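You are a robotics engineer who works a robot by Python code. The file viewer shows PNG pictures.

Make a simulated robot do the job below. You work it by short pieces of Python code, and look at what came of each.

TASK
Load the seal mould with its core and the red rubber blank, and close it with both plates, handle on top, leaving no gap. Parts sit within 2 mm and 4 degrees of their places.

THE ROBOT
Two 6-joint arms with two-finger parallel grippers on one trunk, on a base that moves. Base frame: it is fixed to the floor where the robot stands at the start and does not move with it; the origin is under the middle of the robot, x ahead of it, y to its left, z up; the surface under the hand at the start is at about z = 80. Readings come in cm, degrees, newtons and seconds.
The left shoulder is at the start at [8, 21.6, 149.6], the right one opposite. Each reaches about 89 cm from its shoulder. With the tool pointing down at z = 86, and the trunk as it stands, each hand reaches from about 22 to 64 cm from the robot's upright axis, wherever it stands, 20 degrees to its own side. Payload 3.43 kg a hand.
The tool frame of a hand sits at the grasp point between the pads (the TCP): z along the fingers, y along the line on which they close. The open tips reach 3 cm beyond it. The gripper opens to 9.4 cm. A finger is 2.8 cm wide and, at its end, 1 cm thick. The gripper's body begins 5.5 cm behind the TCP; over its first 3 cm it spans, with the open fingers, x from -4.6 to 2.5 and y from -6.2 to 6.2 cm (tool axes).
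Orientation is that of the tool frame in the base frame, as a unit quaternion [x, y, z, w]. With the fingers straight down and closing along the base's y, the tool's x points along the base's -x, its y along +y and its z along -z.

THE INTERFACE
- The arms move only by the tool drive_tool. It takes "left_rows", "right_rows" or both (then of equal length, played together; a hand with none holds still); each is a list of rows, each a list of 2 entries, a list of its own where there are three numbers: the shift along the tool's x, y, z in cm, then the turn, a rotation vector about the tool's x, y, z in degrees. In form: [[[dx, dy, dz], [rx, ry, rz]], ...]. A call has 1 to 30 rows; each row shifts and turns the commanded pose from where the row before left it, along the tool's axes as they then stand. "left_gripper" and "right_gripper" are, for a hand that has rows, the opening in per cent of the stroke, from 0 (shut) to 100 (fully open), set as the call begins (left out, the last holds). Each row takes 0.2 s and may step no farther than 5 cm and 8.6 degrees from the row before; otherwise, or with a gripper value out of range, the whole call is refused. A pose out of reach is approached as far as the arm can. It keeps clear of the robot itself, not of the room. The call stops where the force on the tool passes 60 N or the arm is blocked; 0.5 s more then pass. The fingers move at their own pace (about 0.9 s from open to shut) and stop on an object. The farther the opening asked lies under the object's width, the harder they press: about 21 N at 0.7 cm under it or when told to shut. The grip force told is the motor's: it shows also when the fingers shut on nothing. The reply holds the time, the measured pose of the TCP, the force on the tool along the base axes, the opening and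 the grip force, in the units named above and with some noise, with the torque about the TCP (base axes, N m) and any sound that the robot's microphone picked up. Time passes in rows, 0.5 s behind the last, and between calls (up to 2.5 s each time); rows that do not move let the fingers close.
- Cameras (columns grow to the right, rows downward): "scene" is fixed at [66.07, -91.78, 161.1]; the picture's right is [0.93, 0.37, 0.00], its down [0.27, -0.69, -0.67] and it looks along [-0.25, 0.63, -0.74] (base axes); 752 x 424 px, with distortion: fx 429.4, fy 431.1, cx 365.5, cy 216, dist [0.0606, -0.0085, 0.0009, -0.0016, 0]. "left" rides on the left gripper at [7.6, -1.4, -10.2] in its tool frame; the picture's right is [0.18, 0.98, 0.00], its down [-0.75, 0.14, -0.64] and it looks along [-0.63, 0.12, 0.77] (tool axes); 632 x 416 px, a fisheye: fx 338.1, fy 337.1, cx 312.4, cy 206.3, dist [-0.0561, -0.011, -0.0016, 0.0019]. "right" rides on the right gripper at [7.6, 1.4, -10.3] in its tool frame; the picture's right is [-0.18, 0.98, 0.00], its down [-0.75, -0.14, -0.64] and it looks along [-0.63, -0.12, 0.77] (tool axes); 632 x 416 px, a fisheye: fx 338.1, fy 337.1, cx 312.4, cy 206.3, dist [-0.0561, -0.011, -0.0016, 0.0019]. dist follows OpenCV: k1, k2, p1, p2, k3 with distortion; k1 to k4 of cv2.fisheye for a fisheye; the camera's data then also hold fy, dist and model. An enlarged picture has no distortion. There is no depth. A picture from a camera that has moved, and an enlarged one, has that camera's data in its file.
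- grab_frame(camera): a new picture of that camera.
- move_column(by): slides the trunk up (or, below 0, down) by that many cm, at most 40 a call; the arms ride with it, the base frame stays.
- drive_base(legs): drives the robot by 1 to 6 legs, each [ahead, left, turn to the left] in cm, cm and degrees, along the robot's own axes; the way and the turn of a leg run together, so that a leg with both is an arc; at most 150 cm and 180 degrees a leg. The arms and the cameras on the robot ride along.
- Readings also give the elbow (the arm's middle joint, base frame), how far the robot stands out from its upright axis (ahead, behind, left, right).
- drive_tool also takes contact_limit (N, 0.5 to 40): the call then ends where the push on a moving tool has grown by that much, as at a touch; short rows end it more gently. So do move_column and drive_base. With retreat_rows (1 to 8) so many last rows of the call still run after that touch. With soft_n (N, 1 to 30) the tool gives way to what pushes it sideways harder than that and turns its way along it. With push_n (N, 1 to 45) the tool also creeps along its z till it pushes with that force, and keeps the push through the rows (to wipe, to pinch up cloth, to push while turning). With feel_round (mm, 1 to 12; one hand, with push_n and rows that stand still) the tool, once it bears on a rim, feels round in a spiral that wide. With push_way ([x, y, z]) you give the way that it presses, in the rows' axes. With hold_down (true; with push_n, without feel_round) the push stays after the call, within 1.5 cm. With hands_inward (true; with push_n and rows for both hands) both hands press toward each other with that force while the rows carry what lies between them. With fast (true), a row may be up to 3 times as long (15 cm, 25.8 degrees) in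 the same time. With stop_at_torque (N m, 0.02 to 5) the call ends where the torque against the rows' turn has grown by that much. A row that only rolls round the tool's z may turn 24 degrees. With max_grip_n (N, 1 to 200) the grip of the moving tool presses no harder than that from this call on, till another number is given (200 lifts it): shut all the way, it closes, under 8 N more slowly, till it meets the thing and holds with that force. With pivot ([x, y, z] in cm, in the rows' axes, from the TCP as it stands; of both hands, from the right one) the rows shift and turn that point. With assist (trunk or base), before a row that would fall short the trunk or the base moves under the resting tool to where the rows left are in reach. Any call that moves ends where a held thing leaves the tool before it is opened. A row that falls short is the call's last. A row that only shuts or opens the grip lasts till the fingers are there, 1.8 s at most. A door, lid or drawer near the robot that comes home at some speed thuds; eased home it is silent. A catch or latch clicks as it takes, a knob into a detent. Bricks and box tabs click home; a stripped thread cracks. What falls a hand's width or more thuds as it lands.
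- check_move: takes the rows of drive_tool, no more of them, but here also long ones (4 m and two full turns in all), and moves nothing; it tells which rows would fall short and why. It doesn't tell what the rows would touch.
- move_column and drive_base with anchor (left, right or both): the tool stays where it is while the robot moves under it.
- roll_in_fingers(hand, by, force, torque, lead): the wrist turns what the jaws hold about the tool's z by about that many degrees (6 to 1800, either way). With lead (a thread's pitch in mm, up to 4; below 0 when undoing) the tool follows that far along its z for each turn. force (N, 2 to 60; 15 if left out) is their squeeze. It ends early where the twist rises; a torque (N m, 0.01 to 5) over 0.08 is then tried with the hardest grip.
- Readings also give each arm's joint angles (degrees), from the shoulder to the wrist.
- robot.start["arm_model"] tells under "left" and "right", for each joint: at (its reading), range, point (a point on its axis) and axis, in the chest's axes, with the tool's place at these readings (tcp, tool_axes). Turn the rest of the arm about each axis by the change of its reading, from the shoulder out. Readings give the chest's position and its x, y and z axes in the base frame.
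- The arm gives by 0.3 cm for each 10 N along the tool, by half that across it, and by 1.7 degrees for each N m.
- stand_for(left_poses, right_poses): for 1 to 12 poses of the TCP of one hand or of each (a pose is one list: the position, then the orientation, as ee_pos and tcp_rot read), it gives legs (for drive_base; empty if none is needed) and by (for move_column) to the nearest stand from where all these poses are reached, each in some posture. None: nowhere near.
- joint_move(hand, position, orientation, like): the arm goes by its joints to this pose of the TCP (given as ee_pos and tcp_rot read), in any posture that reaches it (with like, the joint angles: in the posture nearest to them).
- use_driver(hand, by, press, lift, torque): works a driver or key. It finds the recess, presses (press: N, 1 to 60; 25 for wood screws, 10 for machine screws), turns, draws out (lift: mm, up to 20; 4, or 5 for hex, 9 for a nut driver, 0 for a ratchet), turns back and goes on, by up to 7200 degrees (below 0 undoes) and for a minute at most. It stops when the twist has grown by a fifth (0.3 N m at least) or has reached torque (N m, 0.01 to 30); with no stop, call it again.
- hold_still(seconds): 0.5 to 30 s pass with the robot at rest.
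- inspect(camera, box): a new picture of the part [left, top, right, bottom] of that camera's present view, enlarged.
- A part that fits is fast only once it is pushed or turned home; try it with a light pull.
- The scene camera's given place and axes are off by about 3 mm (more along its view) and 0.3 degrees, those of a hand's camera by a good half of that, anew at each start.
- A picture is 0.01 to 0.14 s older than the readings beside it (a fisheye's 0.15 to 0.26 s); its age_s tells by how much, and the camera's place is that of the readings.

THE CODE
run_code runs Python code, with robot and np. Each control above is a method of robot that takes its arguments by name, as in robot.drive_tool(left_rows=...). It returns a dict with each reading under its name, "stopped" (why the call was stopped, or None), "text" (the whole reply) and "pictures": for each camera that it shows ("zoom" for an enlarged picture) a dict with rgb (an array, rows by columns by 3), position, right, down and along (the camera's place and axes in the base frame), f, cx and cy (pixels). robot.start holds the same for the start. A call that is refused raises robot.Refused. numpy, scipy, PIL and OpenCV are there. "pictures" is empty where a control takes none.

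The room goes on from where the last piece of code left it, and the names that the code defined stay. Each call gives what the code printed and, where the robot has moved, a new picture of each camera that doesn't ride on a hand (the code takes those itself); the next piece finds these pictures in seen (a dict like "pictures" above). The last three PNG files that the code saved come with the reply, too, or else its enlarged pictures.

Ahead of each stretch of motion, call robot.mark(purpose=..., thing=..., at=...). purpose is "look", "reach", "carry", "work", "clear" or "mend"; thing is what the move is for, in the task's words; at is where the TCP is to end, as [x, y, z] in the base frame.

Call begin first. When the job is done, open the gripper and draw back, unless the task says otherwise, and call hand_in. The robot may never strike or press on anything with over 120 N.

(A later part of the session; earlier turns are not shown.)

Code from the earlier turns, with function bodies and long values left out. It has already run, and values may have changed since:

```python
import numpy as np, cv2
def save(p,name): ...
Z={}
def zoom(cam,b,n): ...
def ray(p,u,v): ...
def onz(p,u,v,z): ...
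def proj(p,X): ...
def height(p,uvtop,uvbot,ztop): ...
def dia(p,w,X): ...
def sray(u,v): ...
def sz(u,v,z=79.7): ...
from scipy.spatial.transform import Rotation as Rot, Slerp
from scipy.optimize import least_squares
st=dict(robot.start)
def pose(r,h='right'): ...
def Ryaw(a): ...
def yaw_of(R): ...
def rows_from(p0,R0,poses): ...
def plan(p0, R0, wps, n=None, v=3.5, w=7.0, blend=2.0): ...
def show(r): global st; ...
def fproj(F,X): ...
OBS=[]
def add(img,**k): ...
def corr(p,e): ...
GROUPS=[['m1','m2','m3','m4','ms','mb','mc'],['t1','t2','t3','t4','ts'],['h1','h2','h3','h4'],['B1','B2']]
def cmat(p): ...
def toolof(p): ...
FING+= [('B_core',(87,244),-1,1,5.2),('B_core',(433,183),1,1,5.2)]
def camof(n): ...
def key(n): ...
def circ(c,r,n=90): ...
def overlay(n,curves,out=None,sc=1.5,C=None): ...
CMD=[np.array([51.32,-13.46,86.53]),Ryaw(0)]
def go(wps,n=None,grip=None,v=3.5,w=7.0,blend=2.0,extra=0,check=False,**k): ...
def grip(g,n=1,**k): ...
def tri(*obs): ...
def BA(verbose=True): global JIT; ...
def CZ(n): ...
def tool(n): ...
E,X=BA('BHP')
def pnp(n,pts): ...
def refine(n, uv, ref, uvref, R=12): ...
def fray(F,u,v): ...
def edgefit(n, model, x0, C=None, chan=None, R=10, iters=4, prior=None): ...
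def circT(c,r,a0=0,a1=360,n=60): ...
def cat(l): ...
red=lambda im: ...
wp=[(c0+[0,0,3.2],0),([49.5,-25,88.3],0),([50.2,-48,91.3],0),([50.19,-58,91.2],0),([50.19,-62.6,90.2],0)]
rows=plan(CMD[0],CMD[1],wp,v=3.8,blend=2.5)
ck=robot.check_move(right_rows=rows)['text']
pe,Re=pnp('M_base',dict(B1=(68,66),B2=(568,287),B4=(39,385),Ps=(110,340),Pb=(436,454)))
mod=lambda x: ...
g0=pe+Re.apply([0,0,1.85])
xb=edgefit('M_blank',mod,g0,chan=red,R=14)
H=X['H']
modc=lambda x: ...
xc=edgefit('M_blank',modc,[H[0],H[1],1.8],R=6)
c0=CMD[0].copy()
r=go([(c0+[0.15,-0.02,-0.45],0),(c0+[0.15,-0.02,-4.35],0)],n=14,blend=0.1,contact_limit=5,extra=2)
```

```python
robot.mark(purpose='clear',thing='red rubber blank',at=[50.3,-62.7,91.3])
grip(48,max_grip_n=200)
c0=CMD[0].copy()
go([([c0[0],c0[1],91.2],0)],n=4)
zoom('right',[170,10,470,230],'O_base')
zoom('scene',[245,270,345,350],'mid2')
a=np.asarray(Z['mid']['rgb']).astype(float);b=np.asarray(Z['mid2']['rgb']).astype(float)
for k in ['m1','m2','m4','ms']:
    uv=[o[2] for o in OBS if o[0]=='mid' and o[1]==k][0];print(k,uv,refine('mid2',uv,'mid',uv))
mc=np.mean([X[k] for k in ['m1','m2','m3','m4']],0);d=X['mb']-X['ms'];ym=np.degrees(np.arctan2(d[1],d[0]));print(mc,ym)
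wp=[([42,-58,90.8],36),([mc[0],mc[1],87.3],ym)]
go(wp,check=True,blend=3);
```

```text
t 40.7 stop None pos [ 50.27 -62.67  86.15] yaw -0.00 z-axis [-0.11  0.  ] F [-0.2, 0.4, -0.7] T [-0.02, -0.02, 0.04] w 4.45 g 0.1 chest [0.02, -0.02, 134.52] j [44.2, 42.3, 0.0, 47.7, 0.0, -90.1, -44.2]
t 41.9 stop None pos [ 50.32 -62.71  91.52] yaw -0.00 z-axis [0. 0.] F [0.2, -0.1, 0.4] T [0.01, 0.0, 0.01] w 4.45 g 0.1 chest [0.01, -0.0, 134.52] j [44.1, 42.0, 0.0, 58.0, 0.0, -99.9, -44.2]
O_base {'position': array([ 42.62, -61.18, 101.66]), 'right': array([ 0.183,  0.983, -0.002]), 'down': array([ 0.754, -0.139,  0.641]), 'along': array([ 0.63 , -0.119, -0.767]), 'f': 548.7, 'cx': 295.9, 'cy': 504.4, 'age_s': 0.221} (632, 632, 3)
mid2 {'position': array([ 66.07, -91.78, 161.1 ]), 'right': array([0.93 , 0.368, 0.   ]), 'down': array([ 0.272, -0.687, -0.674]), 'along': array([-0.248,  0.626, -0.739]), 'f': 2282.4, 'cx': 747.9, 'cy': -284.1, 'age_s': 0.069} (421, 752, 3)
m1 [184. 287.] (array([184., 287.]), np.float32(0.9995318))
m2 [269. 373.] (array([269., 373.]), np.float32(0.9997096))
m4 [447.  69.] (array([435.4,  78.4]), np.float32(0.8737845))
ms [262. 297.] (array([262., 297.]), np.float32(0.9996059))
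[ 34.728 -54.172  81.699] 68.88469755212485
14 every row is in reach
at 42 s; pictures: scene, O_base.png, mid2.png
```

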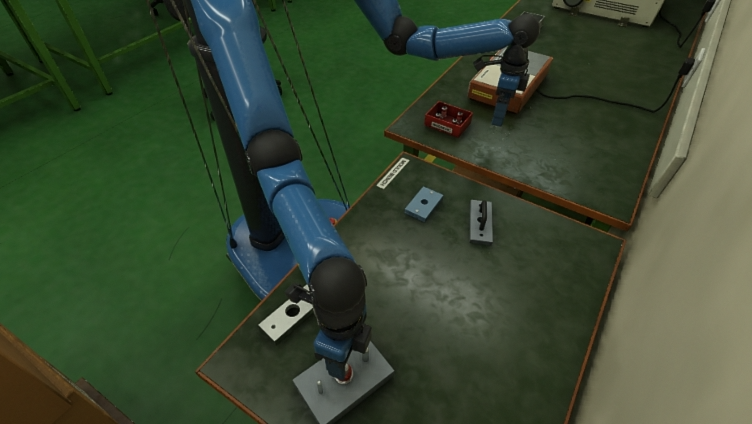

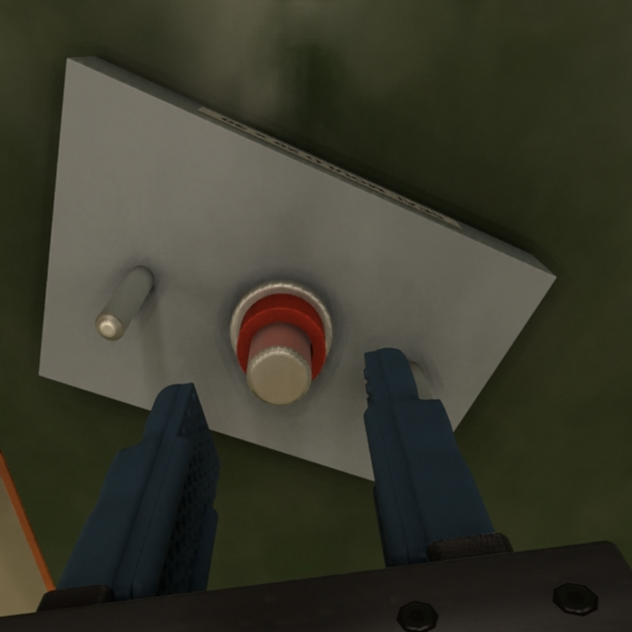

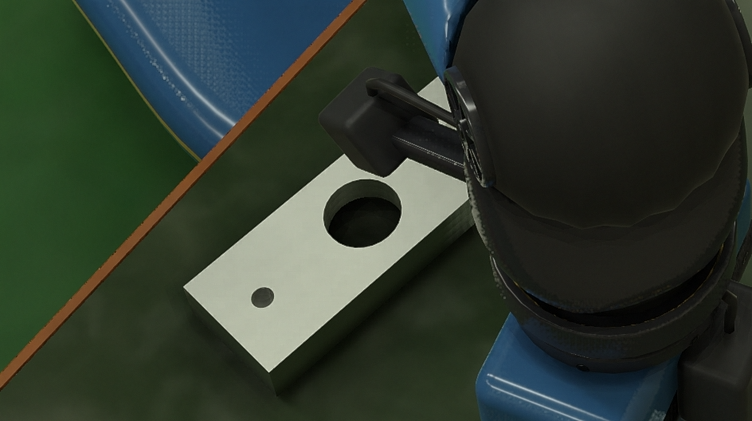

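```python
robot.mark(purpose='reach',thing='cavity plate',at=[34.73,-54.17,83.3])
go(wp,blend=3,grip=80,extra=3)
F=robot.grab_frame(camera='right')['pictures']['right'];save(F,'F.png')
zoom('right',[190,5,450,255],'P_mid')
print(toolof(Z['P_mid'])[0])
for k in ['m1','m2','m3','m4','ms','mb','mc']: print(k,proj(CZ('P_mid'),X[k]))
overlay('P_mid',[np.array([X[k] for k in ['m1','m2','m3','m4']]),circ(X['ms'],.44),circ(X['mb'],.64),circ(X['mc'],1.53)])
```

```text
t 45.3 stop None pos [ 34.73 -54.25  87.5 ] yaw 68.97 z-axis [-0.09 -0.06] F [0.6, 0.2, 0.9] T [0.0, 0.01, 0.01] w 7.56 g 0.1 chest [-0.0, -0.0, 134.53] j [50.7, 12.1, 0.0, 99.1, -0.1, -111.1, -119.7]
P_mid {'position': array([ 30.58, -60.8 ,  97.77]), 'right': array([-0.852,  0.524, -0.   ]), 'down': array([0.402, 0.654, 0.641]), 'along': array([ 0.336,  0.545, -0.768]), 'f': 645.0, 'cx': 294.0, 'cy': 513.3, 'age_s': 0.198} (632, 632, 3)
[ 34.593 -54.256  87.497]
m1 [[344.855  27.088]]
m2 [[97.249 81.489]]
m3 [[245.802 550.459]]
m4 [[397.545 530.509]]
ms [[239.723 152.792]]
mb [[312.674 499.644]]
mc [[283.208 356.725]]
at 45 s; pictures: scene, F.png, P_mid.png, P_mid_o.png
```

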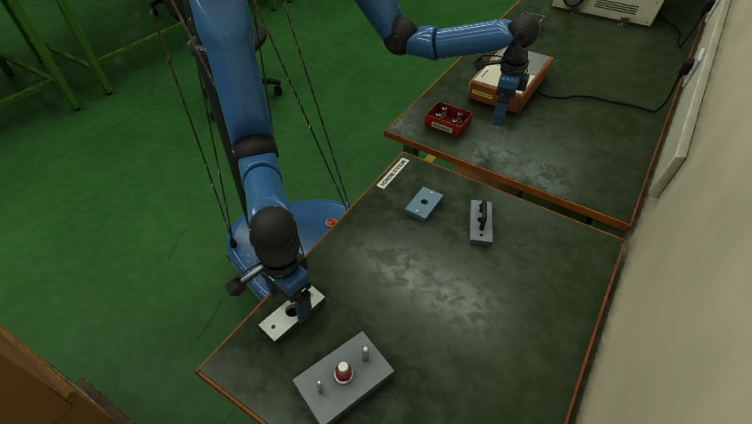

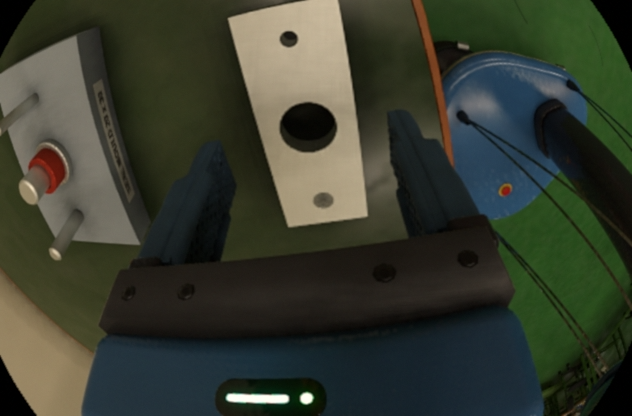

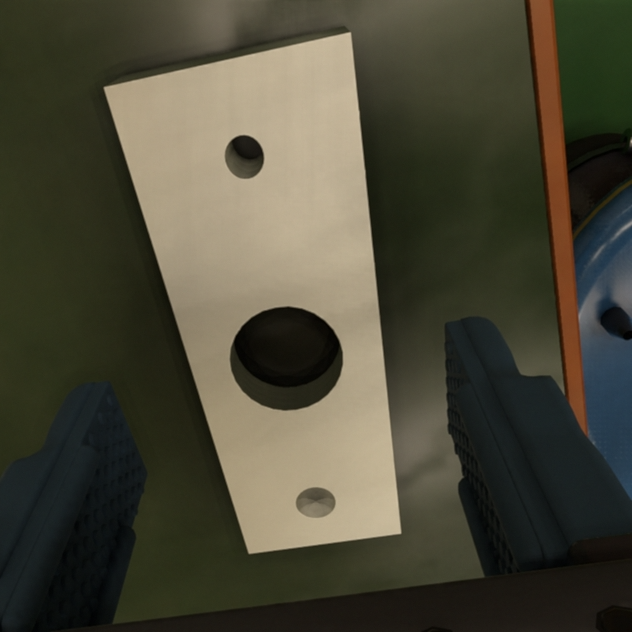

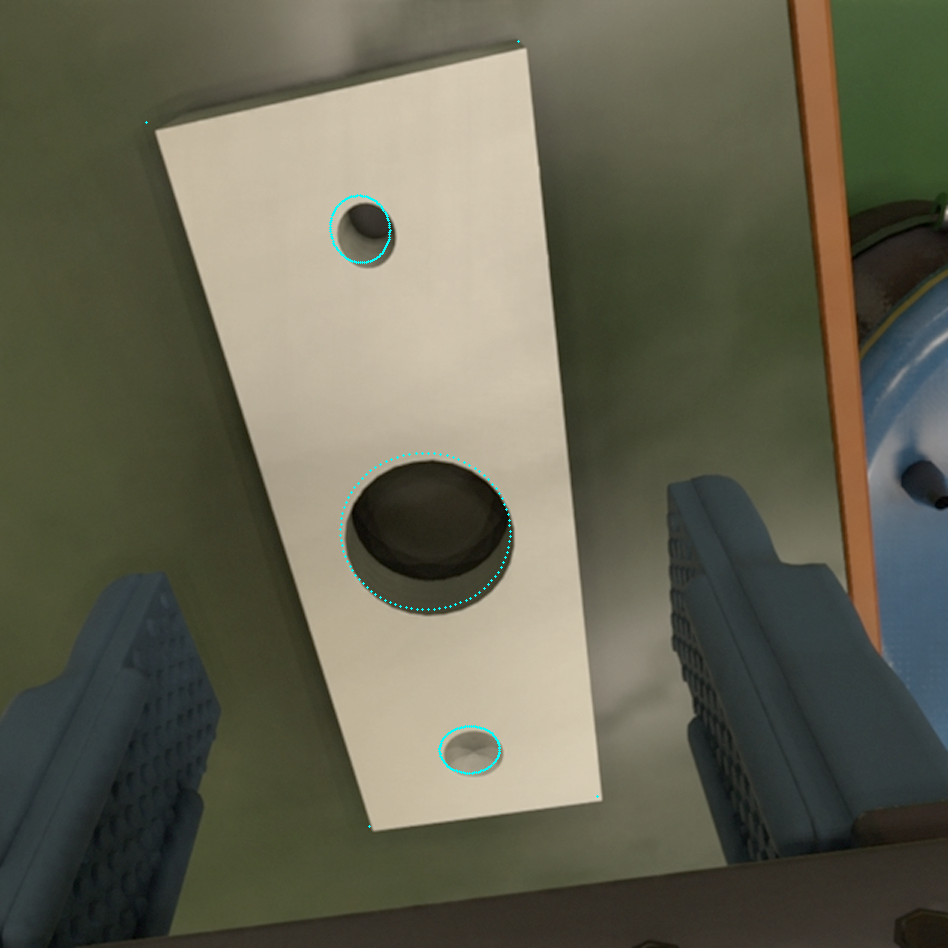

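```python
add('P_mid',m1=(351,32),m2=(104,86.5),m3=(248,553.5),m4=(401.5,533.5),ms=(244.5,157),mb=(315.7,502.5))
add('M_base',B1=(68,66),B2=(568,287),B4=(39,385),Ps=(110,340),Pb=(436,454))
FING+=[('P_mid',(108,382),-1,1,7.56),('P_mid',(445,324),1,1,7.56)]
OBS[:]=[o for o in OBS if not (o[0] in('E_base','E_core') and False)]
STALE={key(n) for n in ['E_base','G_base','B_core','A_core','D_core']}
src=None
def BA(verbose=True):
    global JIT
    names=sorted({n for _,n,_ in OBS});idx={n:i for i,n in enumerate(names)}
    X0=np.array([X[n] if n in X else tri(*[(Z[i],*uv) for i,m,uv in OBS if m==n])[0] for n in names])
    cams=['scene','left','right'];imgs={o[0] for o in OBS}|{f[0] for f in FING}
    keys=sorted({key(i) for i in imgs if camof(i)=='right'});nk=len(keys);o=21+6*nk
    SG=np.array([[.15,.15,.15,.08,.08,.08] if k in STALE else [.08,.08,.08,.04,.04,.04] for k in keys])
    TPs={f[0]:toolof(Z[f[0]]) for f in FING}
    def res(x):
        E={c:x[6*i:6*i+6] for i,c in enumerate(cams)};fx,fz,fw=x[18:21];J=x[21:o].reshape(-1,6);X=x[o:].reshape(-1,3)
        C={i:corr(Z[i],E[camof(i)]+(J[keys.index(key(i))] if camof(i)=='right' else 0)) for i in imgs}
        r=[]
        for i,n,uv in OBS: r+=list((proj(C[i],X[idx[n]])[0]-uv)/0.9)
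        for i,uv,s,sx,w in FING:
            p,R=TPs[i];r+=list((proj(corr(Z[i],E['right']),p+R.apply([sx*fx,s*(w/2+fw),fz]))[0]-uv)/(2.0 if sx>0 else 6))
        r+=list(E['scene']/[.25,.25,.4,.25,.25,.25])+list(E['left']/[.15,.15,.2,.15,.15,.15])+list(E['right']/[.15,.15,.2,.15,.15,.15])
        r+=[(fx-1.35)/.08,(fz-3)/.08,fw/.05]+list((J/SG).ravel())
        for g in GROUPS:
            z=X[[idx[n] for n in g if n in idx],2];r+=list((z-z.mean())/.01)
        return np.array(r)
    s=least_squares(res,np.r_[np.zeros(18),1.35,3,0,np.zeros(6*nk),X0.ravel()],loss='soft_l1',f_scale=2)
    sd=np.sqrt(np.diag(np.linalg.inv(s.jac.T@s.jac)))
    E={c:s.x[6*i:6*i+6] for i,c in enumerate(cams)}
    print('rms',np.sqrt(np.mean(s.fun**2)),'max',np.abs(s.fun).max(),E,s.x[18:21],'sd right',sd[12:18])
    JIT=dict(zip(keys,s.x[21:o].reshape(-1,6)))
    Xn={n:s.x[o+3*i:o+3+3*i] for n,i in idx.items()}
    if verbose:
        for n,i in idx.items():
            if verbose is True or n[0] in verbose: print(n,Xn[n],sd[o+3*i:o+3+3*i])
    return E,Xn
E,X=BA('mBHPt')
pe,Re=tool('P_mid');print(pe,yaw_of(Re))
for k in ['m1','m2','m3','m4','ms','mb','mc']: print(k,Re.inv().apply(X[k]-pe))
print(np.linalg.norm(X['mb']-X['ms']),np.linalg.norm((X['Pb']-X['Ps'])[:2]))
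print('thick',height(CZ('mid'),(269,373),(277,396),X['m2'][2]),height(CZ('Rmid'),(588,323),(599,309),X['m2'][2]))
```

```text
rms 0.5088796898809251 max 1.826951566017606 {'scene': array([-0.051, -0.025,  0.106,  0.336, -0.056, -0.029]), 'left': array([ 0.032,  0.021,  0.301, -0.043,  0.011,  0.12 ]), 'right': array([ 0.243, -0.052, -0.211,  0.   ,  0.104, -0.068])} [1.372 2.986 0.056] sd right [0.025 0.058 0.096 0.096 0.081 0.066]
B1 [ 41.757 -66.954  82.337] [0.064 0.058 0.114]
B2 [ 50.047 -53.328  82.336] [0.062 0.048 0.114]
B3 [ 58.537 -58.527  82.333] [0.07  0.054 0.114]
B4 [ 50.22  -72.126  82.335] [0.071 0.072 0.114]
H [ 50.12  -62.739  82.334] [0.064 0.054 0.114]
Pb [ 52.703 -58.483  86.761] [0.065 0.05  0.113]
Ps [ 47.499 -66.985  86.702] [0.063 0.058 0.112]
m1 [ 29.807 -59.498  81.794] [0.066 0.054 0.114]
m2 [ 34.645 -61.39   81.794] [0.064 0.055 0.114]
m3 [ 39.57  -48.7    81.793] [0.062 0.048 0.114]
m4 [ 34.731 -46.805  81.794] [0.062 0.048 0.114]
mb [ 36.483 -49.425  81.795] [0.062 0.048 0.114]
mc [ 34.652 -54.102  81.793] [0.064 0.052 0.114]
ms [ 32.872 -58.763  81.795] [0.064 0.052 0.114]
t1 [ 64.966 -20.893  81.152] [0.079 0.064 0.115]
t2 [ 70.029 -19.887  81.156] [0.085 0.067 0.116]
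t3 [67.286 -6.551 81.153] [0.088 0.086 0.116]
t4 [62.226 -7.593 81.152] [0.084 0.082 0.116]
ts [ 67.136 -18.655  81.154] [0.082 0.066 0.116]
[ 34.639 -54.273  87.455] 69.03680934598982
m1 [6.6   2.63  5.676]
m2 [ 6.636 -2.565  5.664]
m3 [-6.976 -2.625  5.646]
m4 [-7.015  2.572  5.657]
ms [4.817 0.03  5.666]
mb [-5.194 -0.001  5.652]
mc [-0.173  0.035  5.661]
10.011572378642736 9.968428970965162
thick (np.float64(1.8799999999999955), np.float64(0.3600050274014185)) (np.float64(2.010000000000005), np.float64(0.9721195710069314))
at 45 s; pictures: none, as the robot has not moved
```

```python
d=Re.apply([-0.188,0.0,4.12])
yaw1=yaw_of(CMD[1])-0.2
go([(CMD[0]+d,yaw1)],n=6)
r=grip(0,n=1)
zoom('right',[190,5,450,255],'Q_mid')
print(toolof(Z['Q_mid'])[0])
```

```text
t 46.8 stop None pos [ 34.7  -54.07  83.37] yaw 68.97 z-axis [-0.09 -0.06] F [-0.1, -0.4, -0.2] T [-0.02, -0.01, -0.01] w 7.56 g 0.0 chest [-0.0, -0.0, 134.53] j [50.5, 10.8, 0.0, 93.5, -0.1, -104.2, -119.5]
t 48.0 stop None pos [ 34.69 -54.05  83.4 ] yaw 68.91 z-axis [-0.09 -0.06] F [-0.9, 0.5, 0.5] T [0.03, -0.01, 0.03] w 5.21 g 21.2 chest [-0.01, 0.01, 134.53] j [50.4, 10.8, 0.0, 93.5, -0.2, -104.3, -119.4]
Q_mid {'position': array([ 30.7 , -60.68,  93.73]), 'right': array([-0.852,  0.524,  0.003]), 'down': array([0.404, 0.654, 0.64 ]), 'along': array([ 0.333,  0.546, -0.769]), 'f': 645.0, 'cx': 294.0, 'cy': 513.3, 'age_s': 0.227} (632, 632, 3)
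[ 34.68  -54.13   83.448]
at 48 s; pictures: scene, Q_mid.png
```

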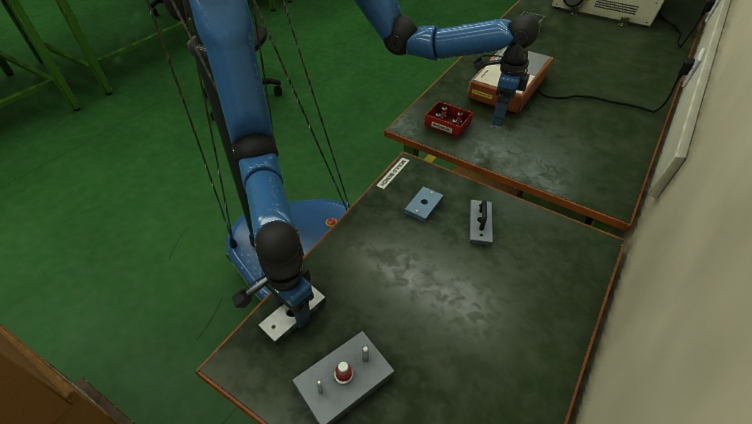

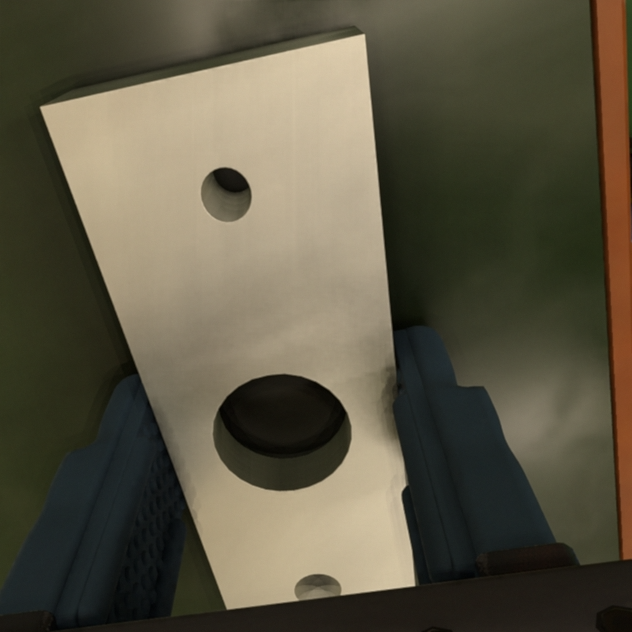

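```python
d=X['Pb']-X['Ps'];yb=np.degrees(np.arctan2(d[1],d[0]));print(yb)
robot.mark(purpose='carry',thing='cavity plate',at=[50.15,-62.7,85.9])
c0=CMD[0].copy()
wp=[(c0+[0,0,4.2],yaw1),([41,-57.5,91.6],64),([50.15,-62.62,91.6],yb-0.1)]
rows=plan(CMD[0],CMD[1],wp,v=2.6,blend=2.5)
ck=robot.check_move(right_rows=rows)['text'];print(len(rows),ck)
if ck.startswith('every'):
    r=go(wp,v=2.6,blend=2.5,extra=3);print(r.get('right_mean force'))
    F=robot.grab_frame(camera='right')['pictures']['right'];save(F,'F.png')
    zoom('right',[150,0,480,255],'T_mid')
    zoom('scene',[290,325,400,424],'S_T')
```

```text
58.52939357726933
12 every row is in reach
t 51.9 stop None pos [ 50.06 -62.73  91.94] yaw 58.51 z-axis [-0.16  0.04] F [-0.8, -0.5, -8.7] T [-0.01, -0.03, -0.02] w 5.21 g 20.6 chest [0.06, -0.23, 134.59] j [44.3, 41.6, 0.0, 59.5, 0.0, -101.1, -102.9]
[0.07, 0.17, -9.07]
T_mid {'position': array([ 44.94, -68.56, 102.08]), 'right': array([-0.744,  0.669, -0.   ]), 'down': array([0.512, 0.57 , 0.643]), 'along': array([ 0.43 ,  0.478, -0.766]), 'f': 475.3, 'cx': 309.2, 'cy': 476.4, 'age_s': 0.203} (632, 632, 3)
S_T {'position': array([ 66.07, -91.78, 161.1 ]), 'right': array([0.93 , 0.368, 0.   ]), 'down': array([ 0.272, -0.687, -0.674]), 'along': array([-0.248,  0.626, -0.739]), 'f': 1874.0, 'cx': 464.3, 'cy': -470.7, 'age_s': 0.051} (421, 752, 3)
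at 52 s; pictures: scene, F.png, T_mid.png, S_T.png
```

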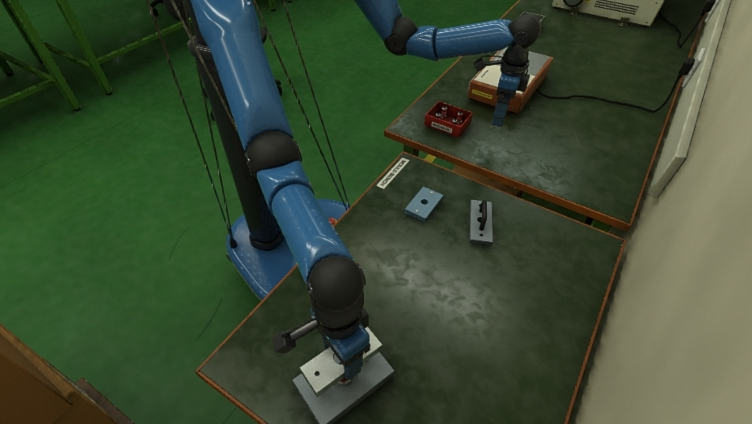

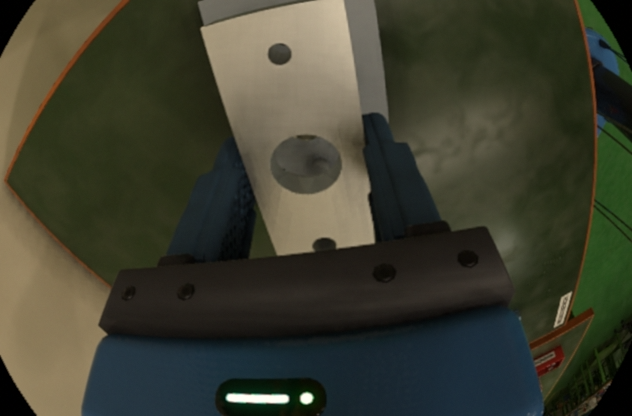

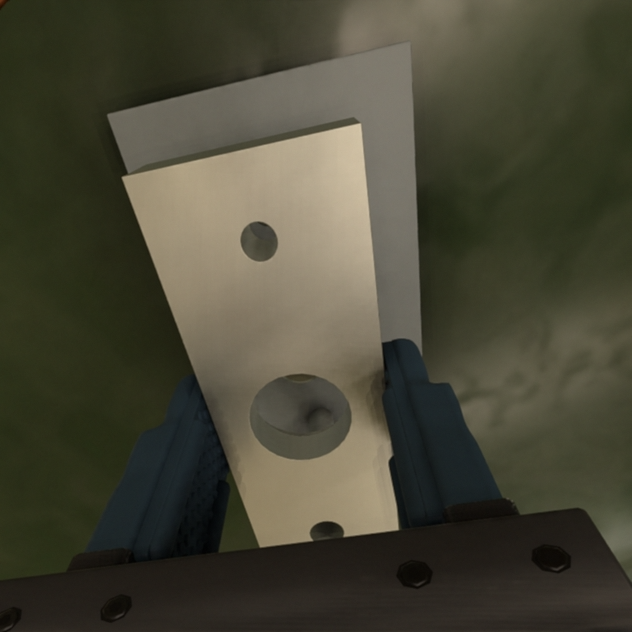

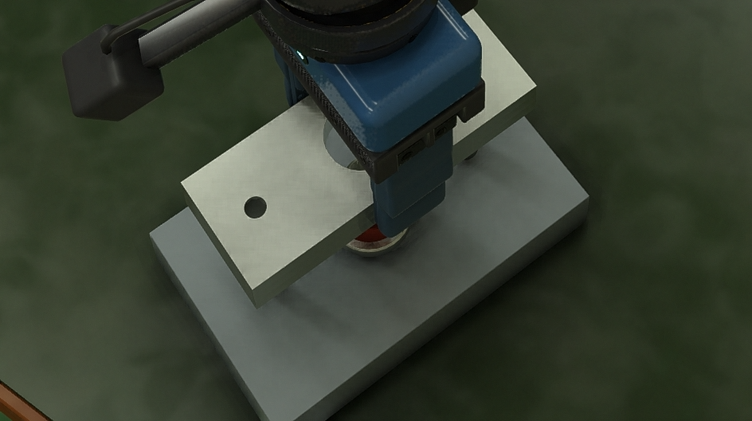

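```python
def lineT(a,b,n=30,t0=0.03,t1=0.97):
    a=np.array(a,float);b=np.array(b,float);t=np.linspace(t0,t1,n)[:,None]
    return a+(b-a)*t,np.tile((b-a)/np.linalg.norm(b-a),(n,1))
def posed(loc,x):
    R=Rot.from_euler('ZYX',[x[3],x[4],x[5]],degrees=True);return R.apply(loc[0])+x[:3],R.apply(loc[1])
# plate frame: +x towards the large hole, origin on the top face
Lh,Wh=6.805,2.6
mid_hand=cat([lineT([-Lh,-Wh,0],[-Lh,Wh,0]),lineT([-Lh,Wh,0],[Lh,Wh,0],30,.02,.33),lineT([-Lh,-Wh,0],[Lh,-Wh,0],30,.02,.9),circT([-5,0,0],.44,n=30),circT([0,0,0],1.535),circT([5,0,0],.64,100,260,20)])
def fit_plate(n,loc,x0,R=8):
    return edgefit(n,lambda x:posed(loc,x),x0,R=R)
def fit_base(n,segs,R=8):
    # camera jitter from the base's top edges
    loc=cat([lineT(X[a],X[b],30,t0,t1) for a,b,t0,t1 in segs]);C0=corr(Z[n],E['right']);c=X['H']
    def mod(x):
        Rr=Rot.from_rotvec(x[3:],degrees=True);return Rr.apply(loc[0]-c)+c+x[:3],Rr.apply(loc[1])
    x=edgefit(n,mod,np.zeros(6),C=C0,R=R,prior=lambda y:y/[.3,.3,.3,.1,.1,.5]*0.3)
    Rr=Rot.from_rotvec(x[3:],degrees=True).inv()
    return {**C0,'position':Rr.apply(C0['position']-c-x[:3])+c,**{k:Rr.apply(C0[k]) for k in('right','down','along')}}
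def offsets(xp,th):
    R=Rot.from_euler('ZYX',xp[3:6],degrees=True)
    u=(X['Pb']-X['Ps'])*[1,1,0];u/=np.linalg.norm(u);c=(X['Pb']+X['Ps']+2*X['H'])/4
    for nm,s in(('small',-5),('centre',0),('big',5)):
        h=R.apply([s,0,-th])+xp[:3];print(nm,'pin-hole',(c+s*u-h)[:2],'bottom z %.2f'%h[2])
    print('yaw needed %.2f'%(np.degrees(np.arctan2(u[1],u[0]))-xp[3]),'pitch,roll',xp[4:6])
    return (c-(R.apply([0,0,-th])+xp[:3]))[:2]
CT=fit_base('T_mid',[('B4','B1',.03,.97),('B1','B2',.02,.5),('B4','B3',.01,.07)])
pt,Rt=toolof(Z['T_mid'])
xp=edgefit('T_mid',lambda x:posed(mid_hand,x),[*(pt+[0,0,-1.6]),58.5,0,0],C=CT,R=10)
offsets(xp,1.95)
# the same fit at the moment of the grip, where the plate lay flat
pq,Rq=toolof(Z['Q_mid']);xq=fit_plate('Q_mid',mid_hand,[*(pq+[0,0,-1.6]),68.8,0,0],R=12)
print('in tool at grip',Rq.inv().apply(xq[:3]-pq))
overlay('T_mid',[posed(mid_hand,xp)[0],lineT(X['B4'],X['B1'])[0],lineT(X['B1'],X['B2'])[0],lineT(X['B4'],X['B3'])[0],circ(X['Pb']*[1,1,0]+[0,0,X['H'][2]],.6),circ(X['H']+[0,0,3.6],1)],C=CT)
full=cat([lineT([-Lh,-Wh,0],[-Lh,Wh,0]),lineT([-Lh,Wh,0],[Lh,Wh,0]),lineT([-Lh,-Wh,0],[Lh,-Wh,0]),lineT([Lh,-Wh,0],[Lh,Wh,0]),circT([-5,0,0],.44,n=30)])
overlay('S_T',[posed(full,xp)[0],lineT(X['B4'],X['B1'])[0],lineT(X['B3'],X['B2'])[0],lineT(X['B4'],X['B3'])[0]])
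```

```text
edgefit T_mid [-0.004 -0.175  0.266  0.06  -0.046 -0.055] n 90 med 0.24363484537209085
edgefit T_mid [ 50.096 -62.666  89.909  58.693  -0.334  -0.231] n 199 med 0.2537259278615386
small pin-hole [-0.011 -0.069] bottom z 87.93
centre pin-hole [ 0.001 -0.076] bottom z 87.96
big pin-hole [ 0.014 -0.084] bottom z 87.99
yaw needed -0.16 pitch,roll [-0.334 -0.231]
edgefit Q_mid [ 34.679 -54.158  81.808  68.91    0.055   0.263] n 199 med 0.2874237459476701
in tool at grip [ 0.023 -0.018  1.639]
at 52 s; pictures: T_mid_o.png, S_T_o.png
```

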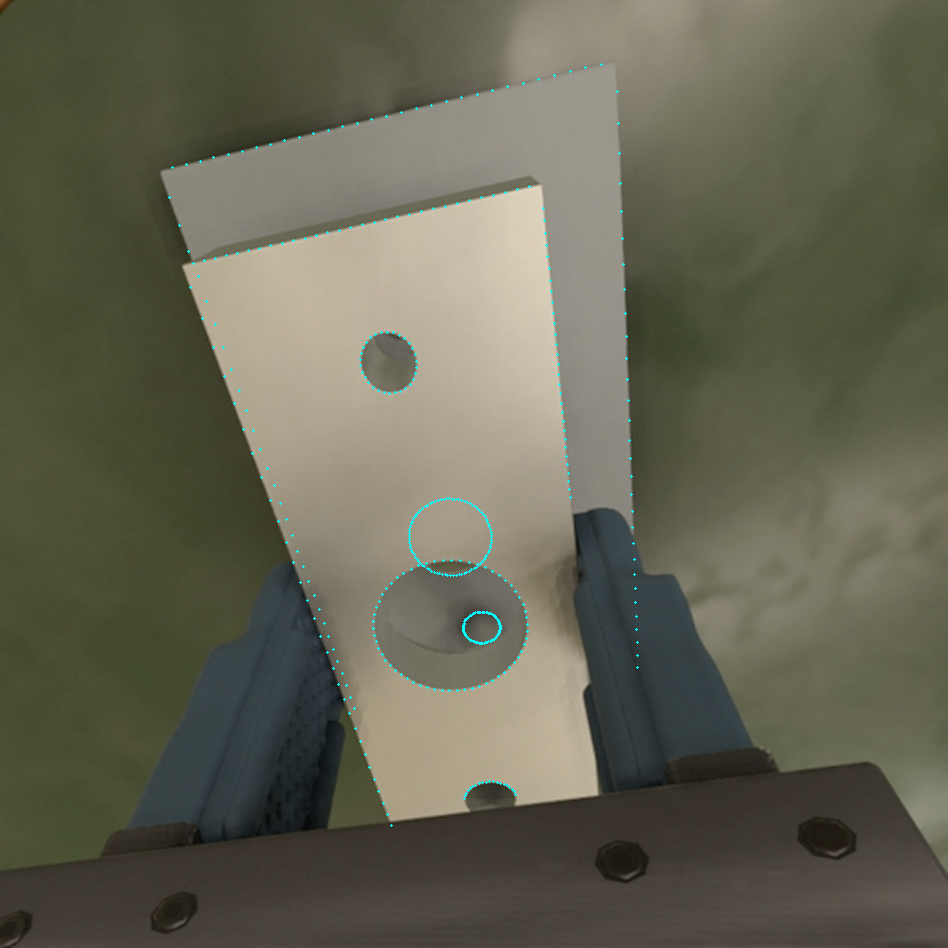

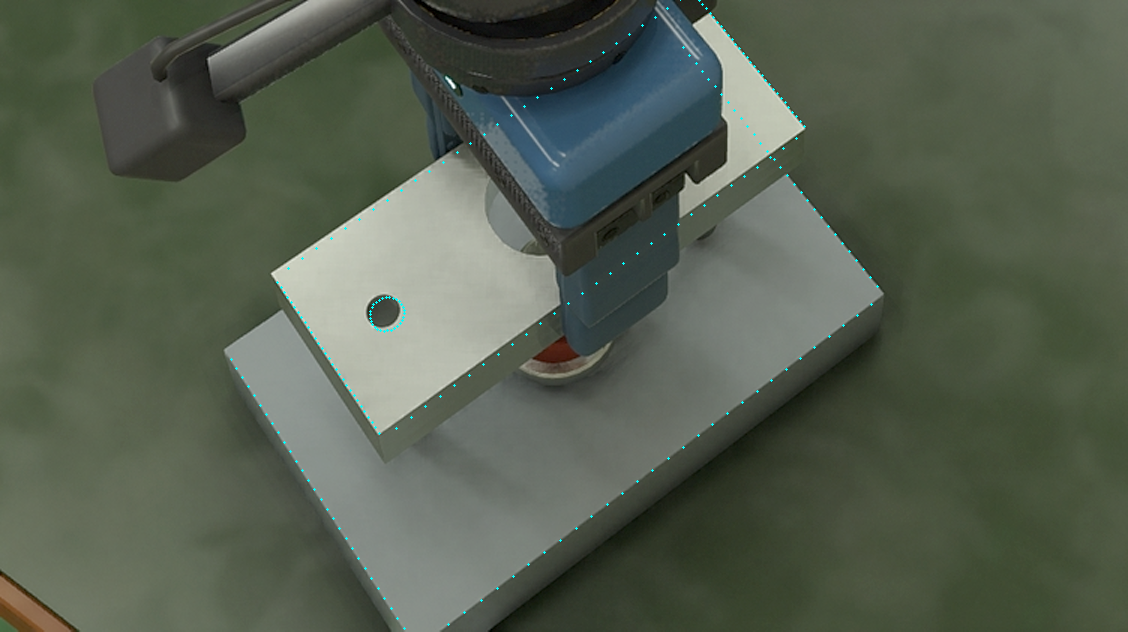

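```python
def snap(n,C,P,T,R):
    im=cv2.GaussianBlur(np.asarray(Z[n]['rgb']).astype(np.float32),(0,0),0.8)
    uv=proj(C,P);t=proj(C,P+1e-3*T)-uv;t/=np.linalg.norm(t,axis=1)[:,None];nm=np.stack([-t[:,1],t[:,0]],1)
    s=np.arange(-R,R+.01,.25);g=uv[:,None]+s[None,:,None]*nm[:,None]
    v=cv2.remap(im,g[...,0].astype(np.float32),g[...,1].astype(np.float32),cv2.INTER_LINEAR,borderMode=cv2.BORDER_REPLICATE)
    d=np.linalg.norm(v[:,4:]-v[:,:-4],axis=2);k=d.argmax(1)
    ok=(d.max(1)>2.5)&(k>0)&(k<d.shape[1]-1)&(uv>3).all(1)&(uv<np.array(im.shape[1::-1])-4).all(1)
    return uv+s[k+2][:,None]*nm,nm,ok
def joint(items,x0,prior,Rs=(8,5,3,3)):
    # items: list of (image, fn(x)->(camera,points,tangents))
    x=np.array(x0,float)
    for R in Rs:
        S=[snap(n,*f(x),R) for n,f in items]
        def res(y):
            r=[]
            for (n,f),(q,nm,ok) in zip(items,S):
                C,P,T=f(y);r.append(((proj(C,P)-q)*nm).sum(1)[ok])
            return np.concatenate(r+[prior(y)])
        so=least_squares(res,x,loss='cauchy',f_scale=0.8);x=so.x
    print('joint med',np.median(np.abs(so.fun)),[int(s[2].sum()) for s in S]);return x
# mould frame: origin at the hole on the base top, +x to the thick pin
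BX=np.array([*((X['Pb']+X['Ps']+2*X['H'])/4)[:2],X['H'][2],yb,0,0])
def baseloc(l,w): return {'B1':[-l,w,0],'B2':[l,w,0],'B3':[l,-w,0],'B4':[-l,-w,0]}
def bedges(l,w,segs):
    c=baseloc(l,w);return cat([lineT(c[a],c[b],30,t0,t1) for a,b,t0,t1 in segs])
# first: base size from the M view, where pins and edges all show
def fM(x):
    loc=cat([bedges(x[6],x[7],[('B1','B2',.02,.98),('B1','B4',.02,.98),('B2','B3',.02,.6),('B4','B3',.02,.3)]),circT([-5,0,0],.4,120,230,20),circT([5,0,0],.6,60,170,20),circT([-5,0,x[8]-.2],.4,-110,0,20),circT([5,0,x[8]-.2],.6,-110,40,20)])
    return (corr(Z['M_base'],E['right']+x[:6]),*posed(loc,BX))
xm=joint([('M_base',fM)],np.r_[JIT[key('M_base')],7.98,4.97,4.4],lambda y:y[:6]/[.2,.2,.2,.1,.1,.1]*.3,Rs=(4,3,3));print(xm)
C_,P_,_=fM(xm);overlay('M_base',[P_],C=C_)
BL,BW=8.0,5.0
def pair(hn,sn,hand_loc,hand_segs,scene_loc,scene_segs,x0):
    eh=bedges(BL,BW,hand_segs);es=bedges(BL,BW,scene_segs)
    fh=lambda x:(corr(Z[hn],E['right']+x[6:12]),*cat([posed(hand_loc,x[:6]),posed(eh,BX)]))
    fs=lambda x:(corr(Z[sn],E['scene']+np.r_[x[12:15],0,0,x[15]]),*cat([posed(scene_loc,x[:6]),posed(es,BX)]))
    x=joint([(hn,fh),(sn,fs)],np.r_[x0,np.zeros(10)],lambda y:y[6:]/[.15,.15,.15,.08,.08,.08,.1,.1,.2,.05]*.5)
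    print(x[:6],x[6:])
    for n,f in((hn,fh),(sn,fs)):
        C_,P_,_=f(x);overlay(n,[P_],C=C_)
    return x
mid_scene=cat([lineT([-Lh,-Wh,0],[-Lh,Wh,0]),lineT([-Lh,Wh,0],[Lh,Wh,0],20,.02,.38),lineT([-Lh,-Wh,0],[Lh,-Wh,0],20,.02,.38),lineT([-Lh,-Wh,0],[Lh,-Wh,0],20,.75,.98),lineT([Lh,-Wh,0],[Lh,Wh,0],20,.03,.8),circT([-5,0,0],.44,n=30)])
HS=[('B4','B1',.03,.97),('B1','B2',.02,.5),('B4','B3',.01,.07)];SS=[('B1','B4',.03,.9),('B4','B3',.15,.97),('B3','B2',.03,.5),('B1','B2',.01,.1)]
x=pair('T_mid','S_T',mid_hand,HS,mid_scene,SS,xp+[0,0,.2,0,0,0])
offsets(x[:6],1.95)
```

```text
joint med 0.21919203805092918 [184]
[-0.055 -0.05  -0.05  -0.192  0.009  0.139  7.993  4.991  4.336]
joint med 0.2328258878979628 [290, 257]
[ 50.03  -62.705  90.093  58.476  -0.377   0.135] [ 0.172 -0.03   0.11  -0.113 -0.124  0.056  0.015 -0.028 -0.107  0.018]
small pin-hole [ 0.082 -0.048] bottom z 88.11
centre pin-hole [ 0.078 -0.045] bottom z 88.14
big pin-hole [ 0.074 -0.042] bottom z 88.18
yaw needed 0.05 pitch,roll [-0.377  0.135]
at 52 s; pictures: M_base_o.png, T_mid_o.png, S_T_o.png
```

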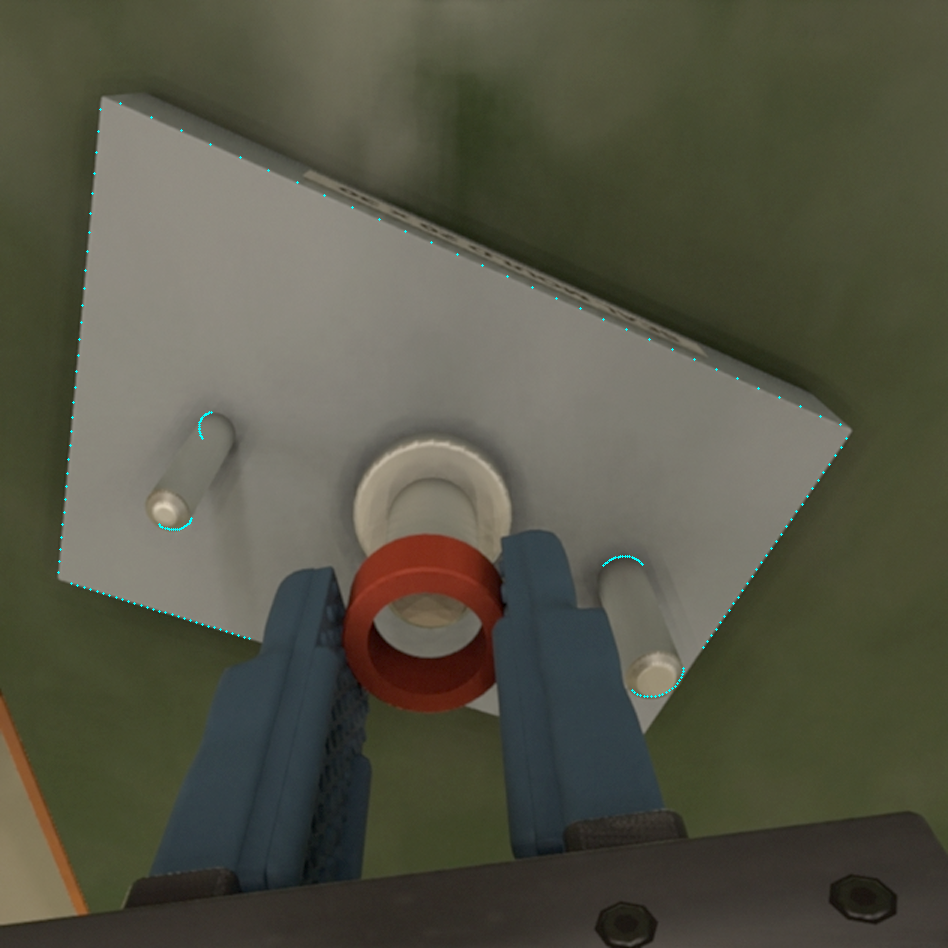

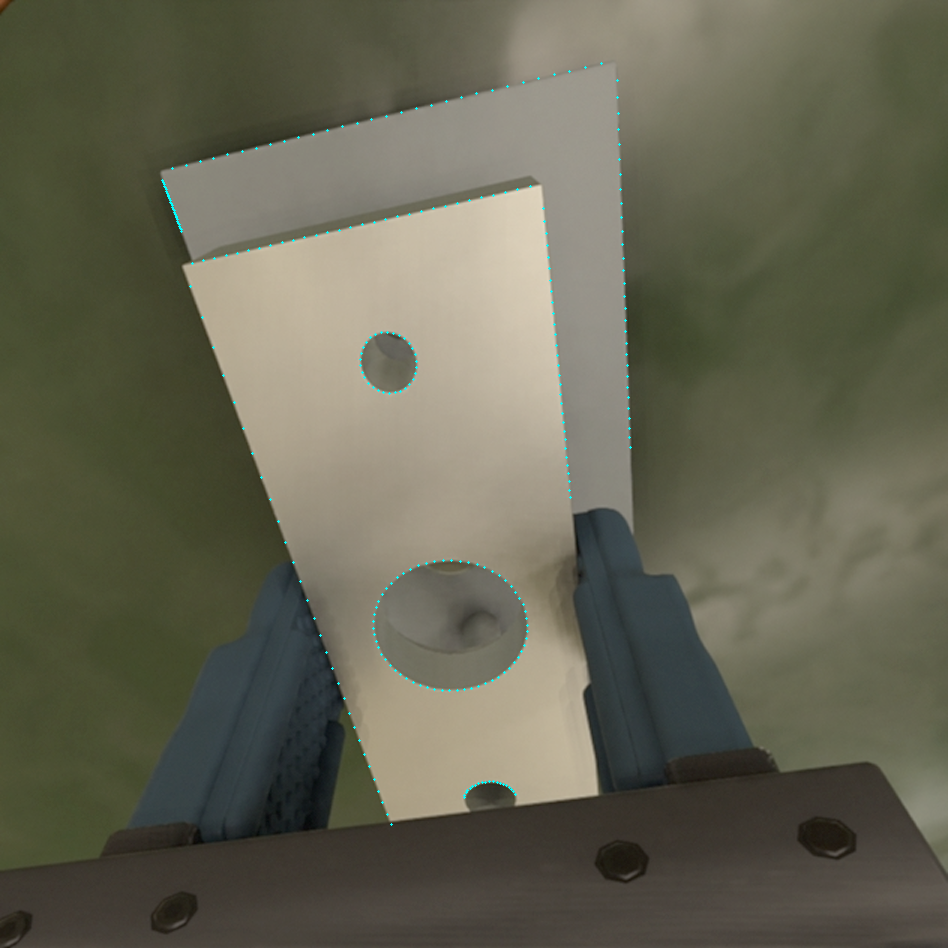

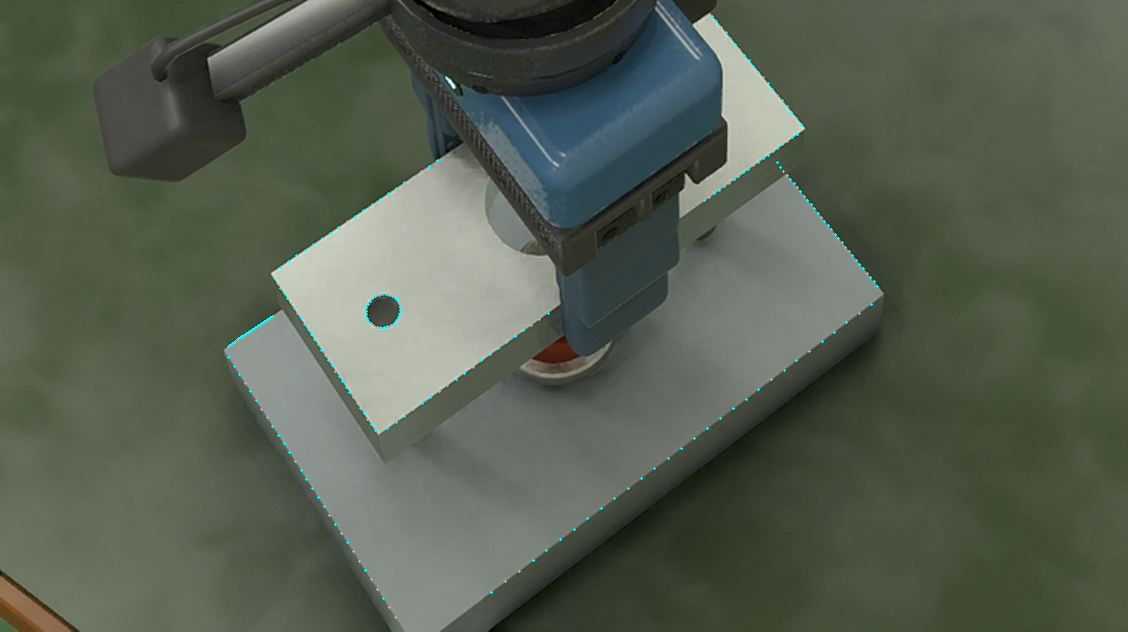

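```python
c0=CMD[0].copy();yw=yaw_of(CMD[1]);z0=st['right_ee_pos'][2]
r=go([(c0+[0.07,-0.05,-0.7],yw),(c0+[0.07,-0.05,-6.0],yw)],n=20,blend=0.1,contact_limit=7,extra=2)
print(r.get('right_mean force'),'sank',z0-r['right_ee_pos'][2])
zoom('right',[130,0,500,255],'U_mid')
zoom('scene',[290,325,400,424],'S_U')
```

```text
t 56.5 stop stopped in row 21 (right hand): the force on the tool changed by as much as was asked; the commanded pose now lies on the row's line, as far along as the tool got pos [ 50.22 -62.73  86.03] yaw 58.51 z-axis [-0.16  0.04] F [-0.2, -1.6, -8.1] T [0.02, -0.02, 0.01] w 5.21 g 21.0 chest [0.03, -0.23, 134.59] j [44.2, 42.1, 0.0, 48.3, -0.1, -90.3, -102.8]
time_s: 56.5
left_ee_pos: [62.87, 19.98, 93.08]
left_tcp_rot: [0.0, 1.0, 0.001, -0.001]
left_force: [-0.4, -0.9, 0.8]
left_ft_torque: [-0.02, 0.01, 0.02]
left_width: 9.4
left_grasp_force: 0.0
left_joint angles: [-1.6, 34.6, 0.0, 74.0, 0.0, -108.6, 1.5]
left_elbow: [31.44, 20.79, 106.81]
right_ee_pos: [50.22, -62.73, 86.03]
right_tcp_rot: [-0.489, 0.873, 0.001, -0.001]
right_force: [-0.2, -1.6, -8.1]
right_ft_torque: [0.02, -0.02, 0.01]
right_width: 5.21
right_grasp_force: 21.0
right_joint angles: [44.2, 42.1, 0.0, 48.3, -0.1, -90.3, -102.8]
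right_elbow: [27.65, -40.64, 110.16]
right joints allow a turn about the tool's z of: [270.0, -70.0]
trunk travel left (down, up): [-67.8, 16.2]
robot x, y, heading: [-0.13, 0.03, -0.2]
stands out: [67.6, 33.2, 30.4, 71.1]
chest position: [0.03, -0.23, 134.59]
chest axes: [[1.0, -0.0001, -0.0009], [0.0001, 1.0, 0.0011], [0.0009, -0.0011, 1.0]]
stopped in row 21 (right hand): the force on the tool changed by as much as was asked; the commanded pose now lies on the row's line, as far along as the tool got
None sank 5.909999999999997
U_mid {'position': array([ 45.01, -68.41,  96.37]), 'right': array([-0.743,  0.669, -0.001]), 'down': array([0.513, 0.571, 0.641]), 'along': array([ 0.43 ,  0.476, -0.767]), 'f': 406.3, 'cx': 309.5, 'cy': 459.6, 'age_s': 0.205} (632, 632, 3)
S_U {'position': array([ 66.07, -91.78, 161.1 ]), 'right': array([0.93 , 0.368, 0.   ]), 'down': array([ 0.272, -0.687, -0.674]), 'along': array([-0.248,  0.626, -0.739]), 'f': 1874.0, 'cx': 464.3, 'cy': -470.7, 'age_s': 0.053} (421, 752, 3)
at 56 s; pictures: scene, U_mid.png, S_U.png
```

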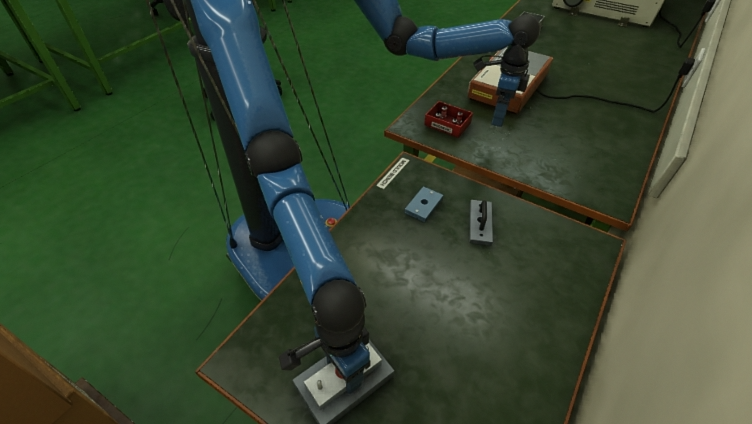

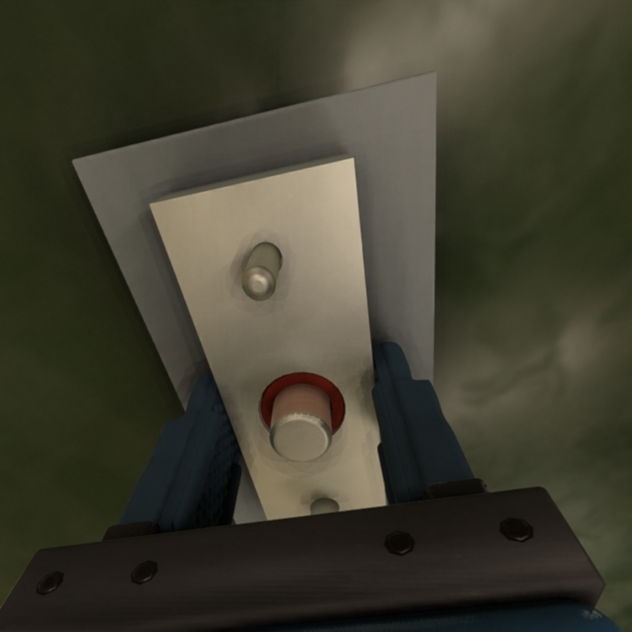

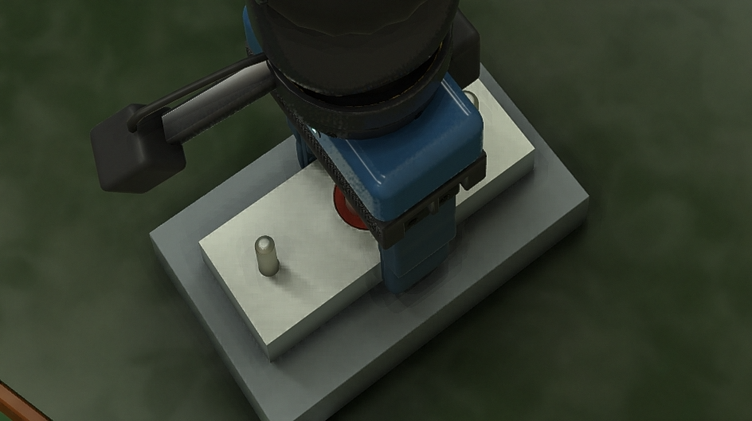

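```python
robot.mark(purpose='work',thing='cavity plate',at=[50.2,-62.75,85.95])
r=show(robot.drive_tool(right_rows=[[[0,0,0.1],[0,0,0]]]*5+[[[0,0,0],[0,0,0]]]*2,contact_limit=22))
print(r.get('right_mean force'))
zoom('right',[130,0,500,255],'V_mid')
zoom('scene',[290,325,400,424],'S_V')
mid_hand2=cat([lineT([-Lh,-Wh,0],[-Lh,Wh,0]),lineT([-Lh,Wh,0],[Lh,Wh,0],30,.02,.33),lineT([-Lh,-Wh,0],[Lh,-Wh,0],30,.02,.9),circT([0,0,0],1.535,100,260)])
mid_scene2=cat([lineT([-Lh,-Wh,0],[-Lh,Wh,0]),lineT([-Lh,Wh,0],[Lh,Wh,0],20,.02,.38),lineT([-Lh,-Wh,0],[Lh,-Wh,0],20,.02,.38),lineT([-Lh,-Wh,0],[Lh,-Wh,0],20,.75,.98),lineT([Lh,-Wh,0],[Lh,Wh,0],20,.03,.8)])
HS2=[('B4','B1',.03,.97),('B1','B2',.02,.5),('B4','B3',.01,.5)];SS2=[('B1','B4',.03,.9),('B4','B3',.15,.97),('B3','B2',.03,.9),('B1','B2',.01,.4)]
x=pair('V_mid','S_V',mid_hand2,HS2,mid_scene2,SS2,[BX[0],BX[1],BX[2]+2.0,yb,0,0])
offsets(x[:6],2.0);print('top above base',x[2]-BX[2])
```

```text
t 58.0 stop None pos [ 50.21 -62.73  86.02] yaw 58.51 z-axis [-0.2  -0.11] F [2.7, -1.5, 1.6] T [0.15, 0.16, 0.03] w 5.21 g 21.0 chest [0.06, 0.03, 134.6] j [44.2, 42.3, 0.0, 47.6, -0.1, -89.9, -102.8]
[0.63, -1.26, 2.15]
V_mid {'position': array([ 45.  , -68.4 ,  96.37]), 'right': array([-0.743,  0.669, -0.002]), 'down': array([0.512, 0.571, 0.641]), 'along': array([ 0.43 ,  0.476, -0.767]), 'f': 406.3, 'cx': 309.5, 'cy': 459.6, 'age_s': 0.219} (632, 632, 3)
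S_V {'position': array([ 66.07, -91.78, 161.1 ]), 'right': array([0.93 , 0.368, 0.   ]), 'down': array([ 0.272, -0.687, -0.674]), 'along': array([-0.248,  0.626, -0.739]), 'f': 1874.0, 'cx': 464.3, 'cy': -470.7, 'age_s': 0.067} (421, 752, 3)
joint med 0.21546271931727826 [240, 226]
[ 50.124 -62.7    84.354  58.563  -0.079   0.137] [ 0.026 -0.073  0.088  0.014  0.068  0.079  0.02  -0.03  -0.11   0.026]
small pin-hole [-0.013 -0.04 ] bottom z 82.35
centre pin-hole [-0.011 -0.041] bottom z 82.35
big pin-hole [-0.008 -0.043] bottom z 82.36
yaw needed -0.03 pitch,roll [-0.079  0.137]
top above base 2.0192821050880667
at 58 s; pictures: scene, S_V.png, V_mid_o.png, S_V_o.png
```

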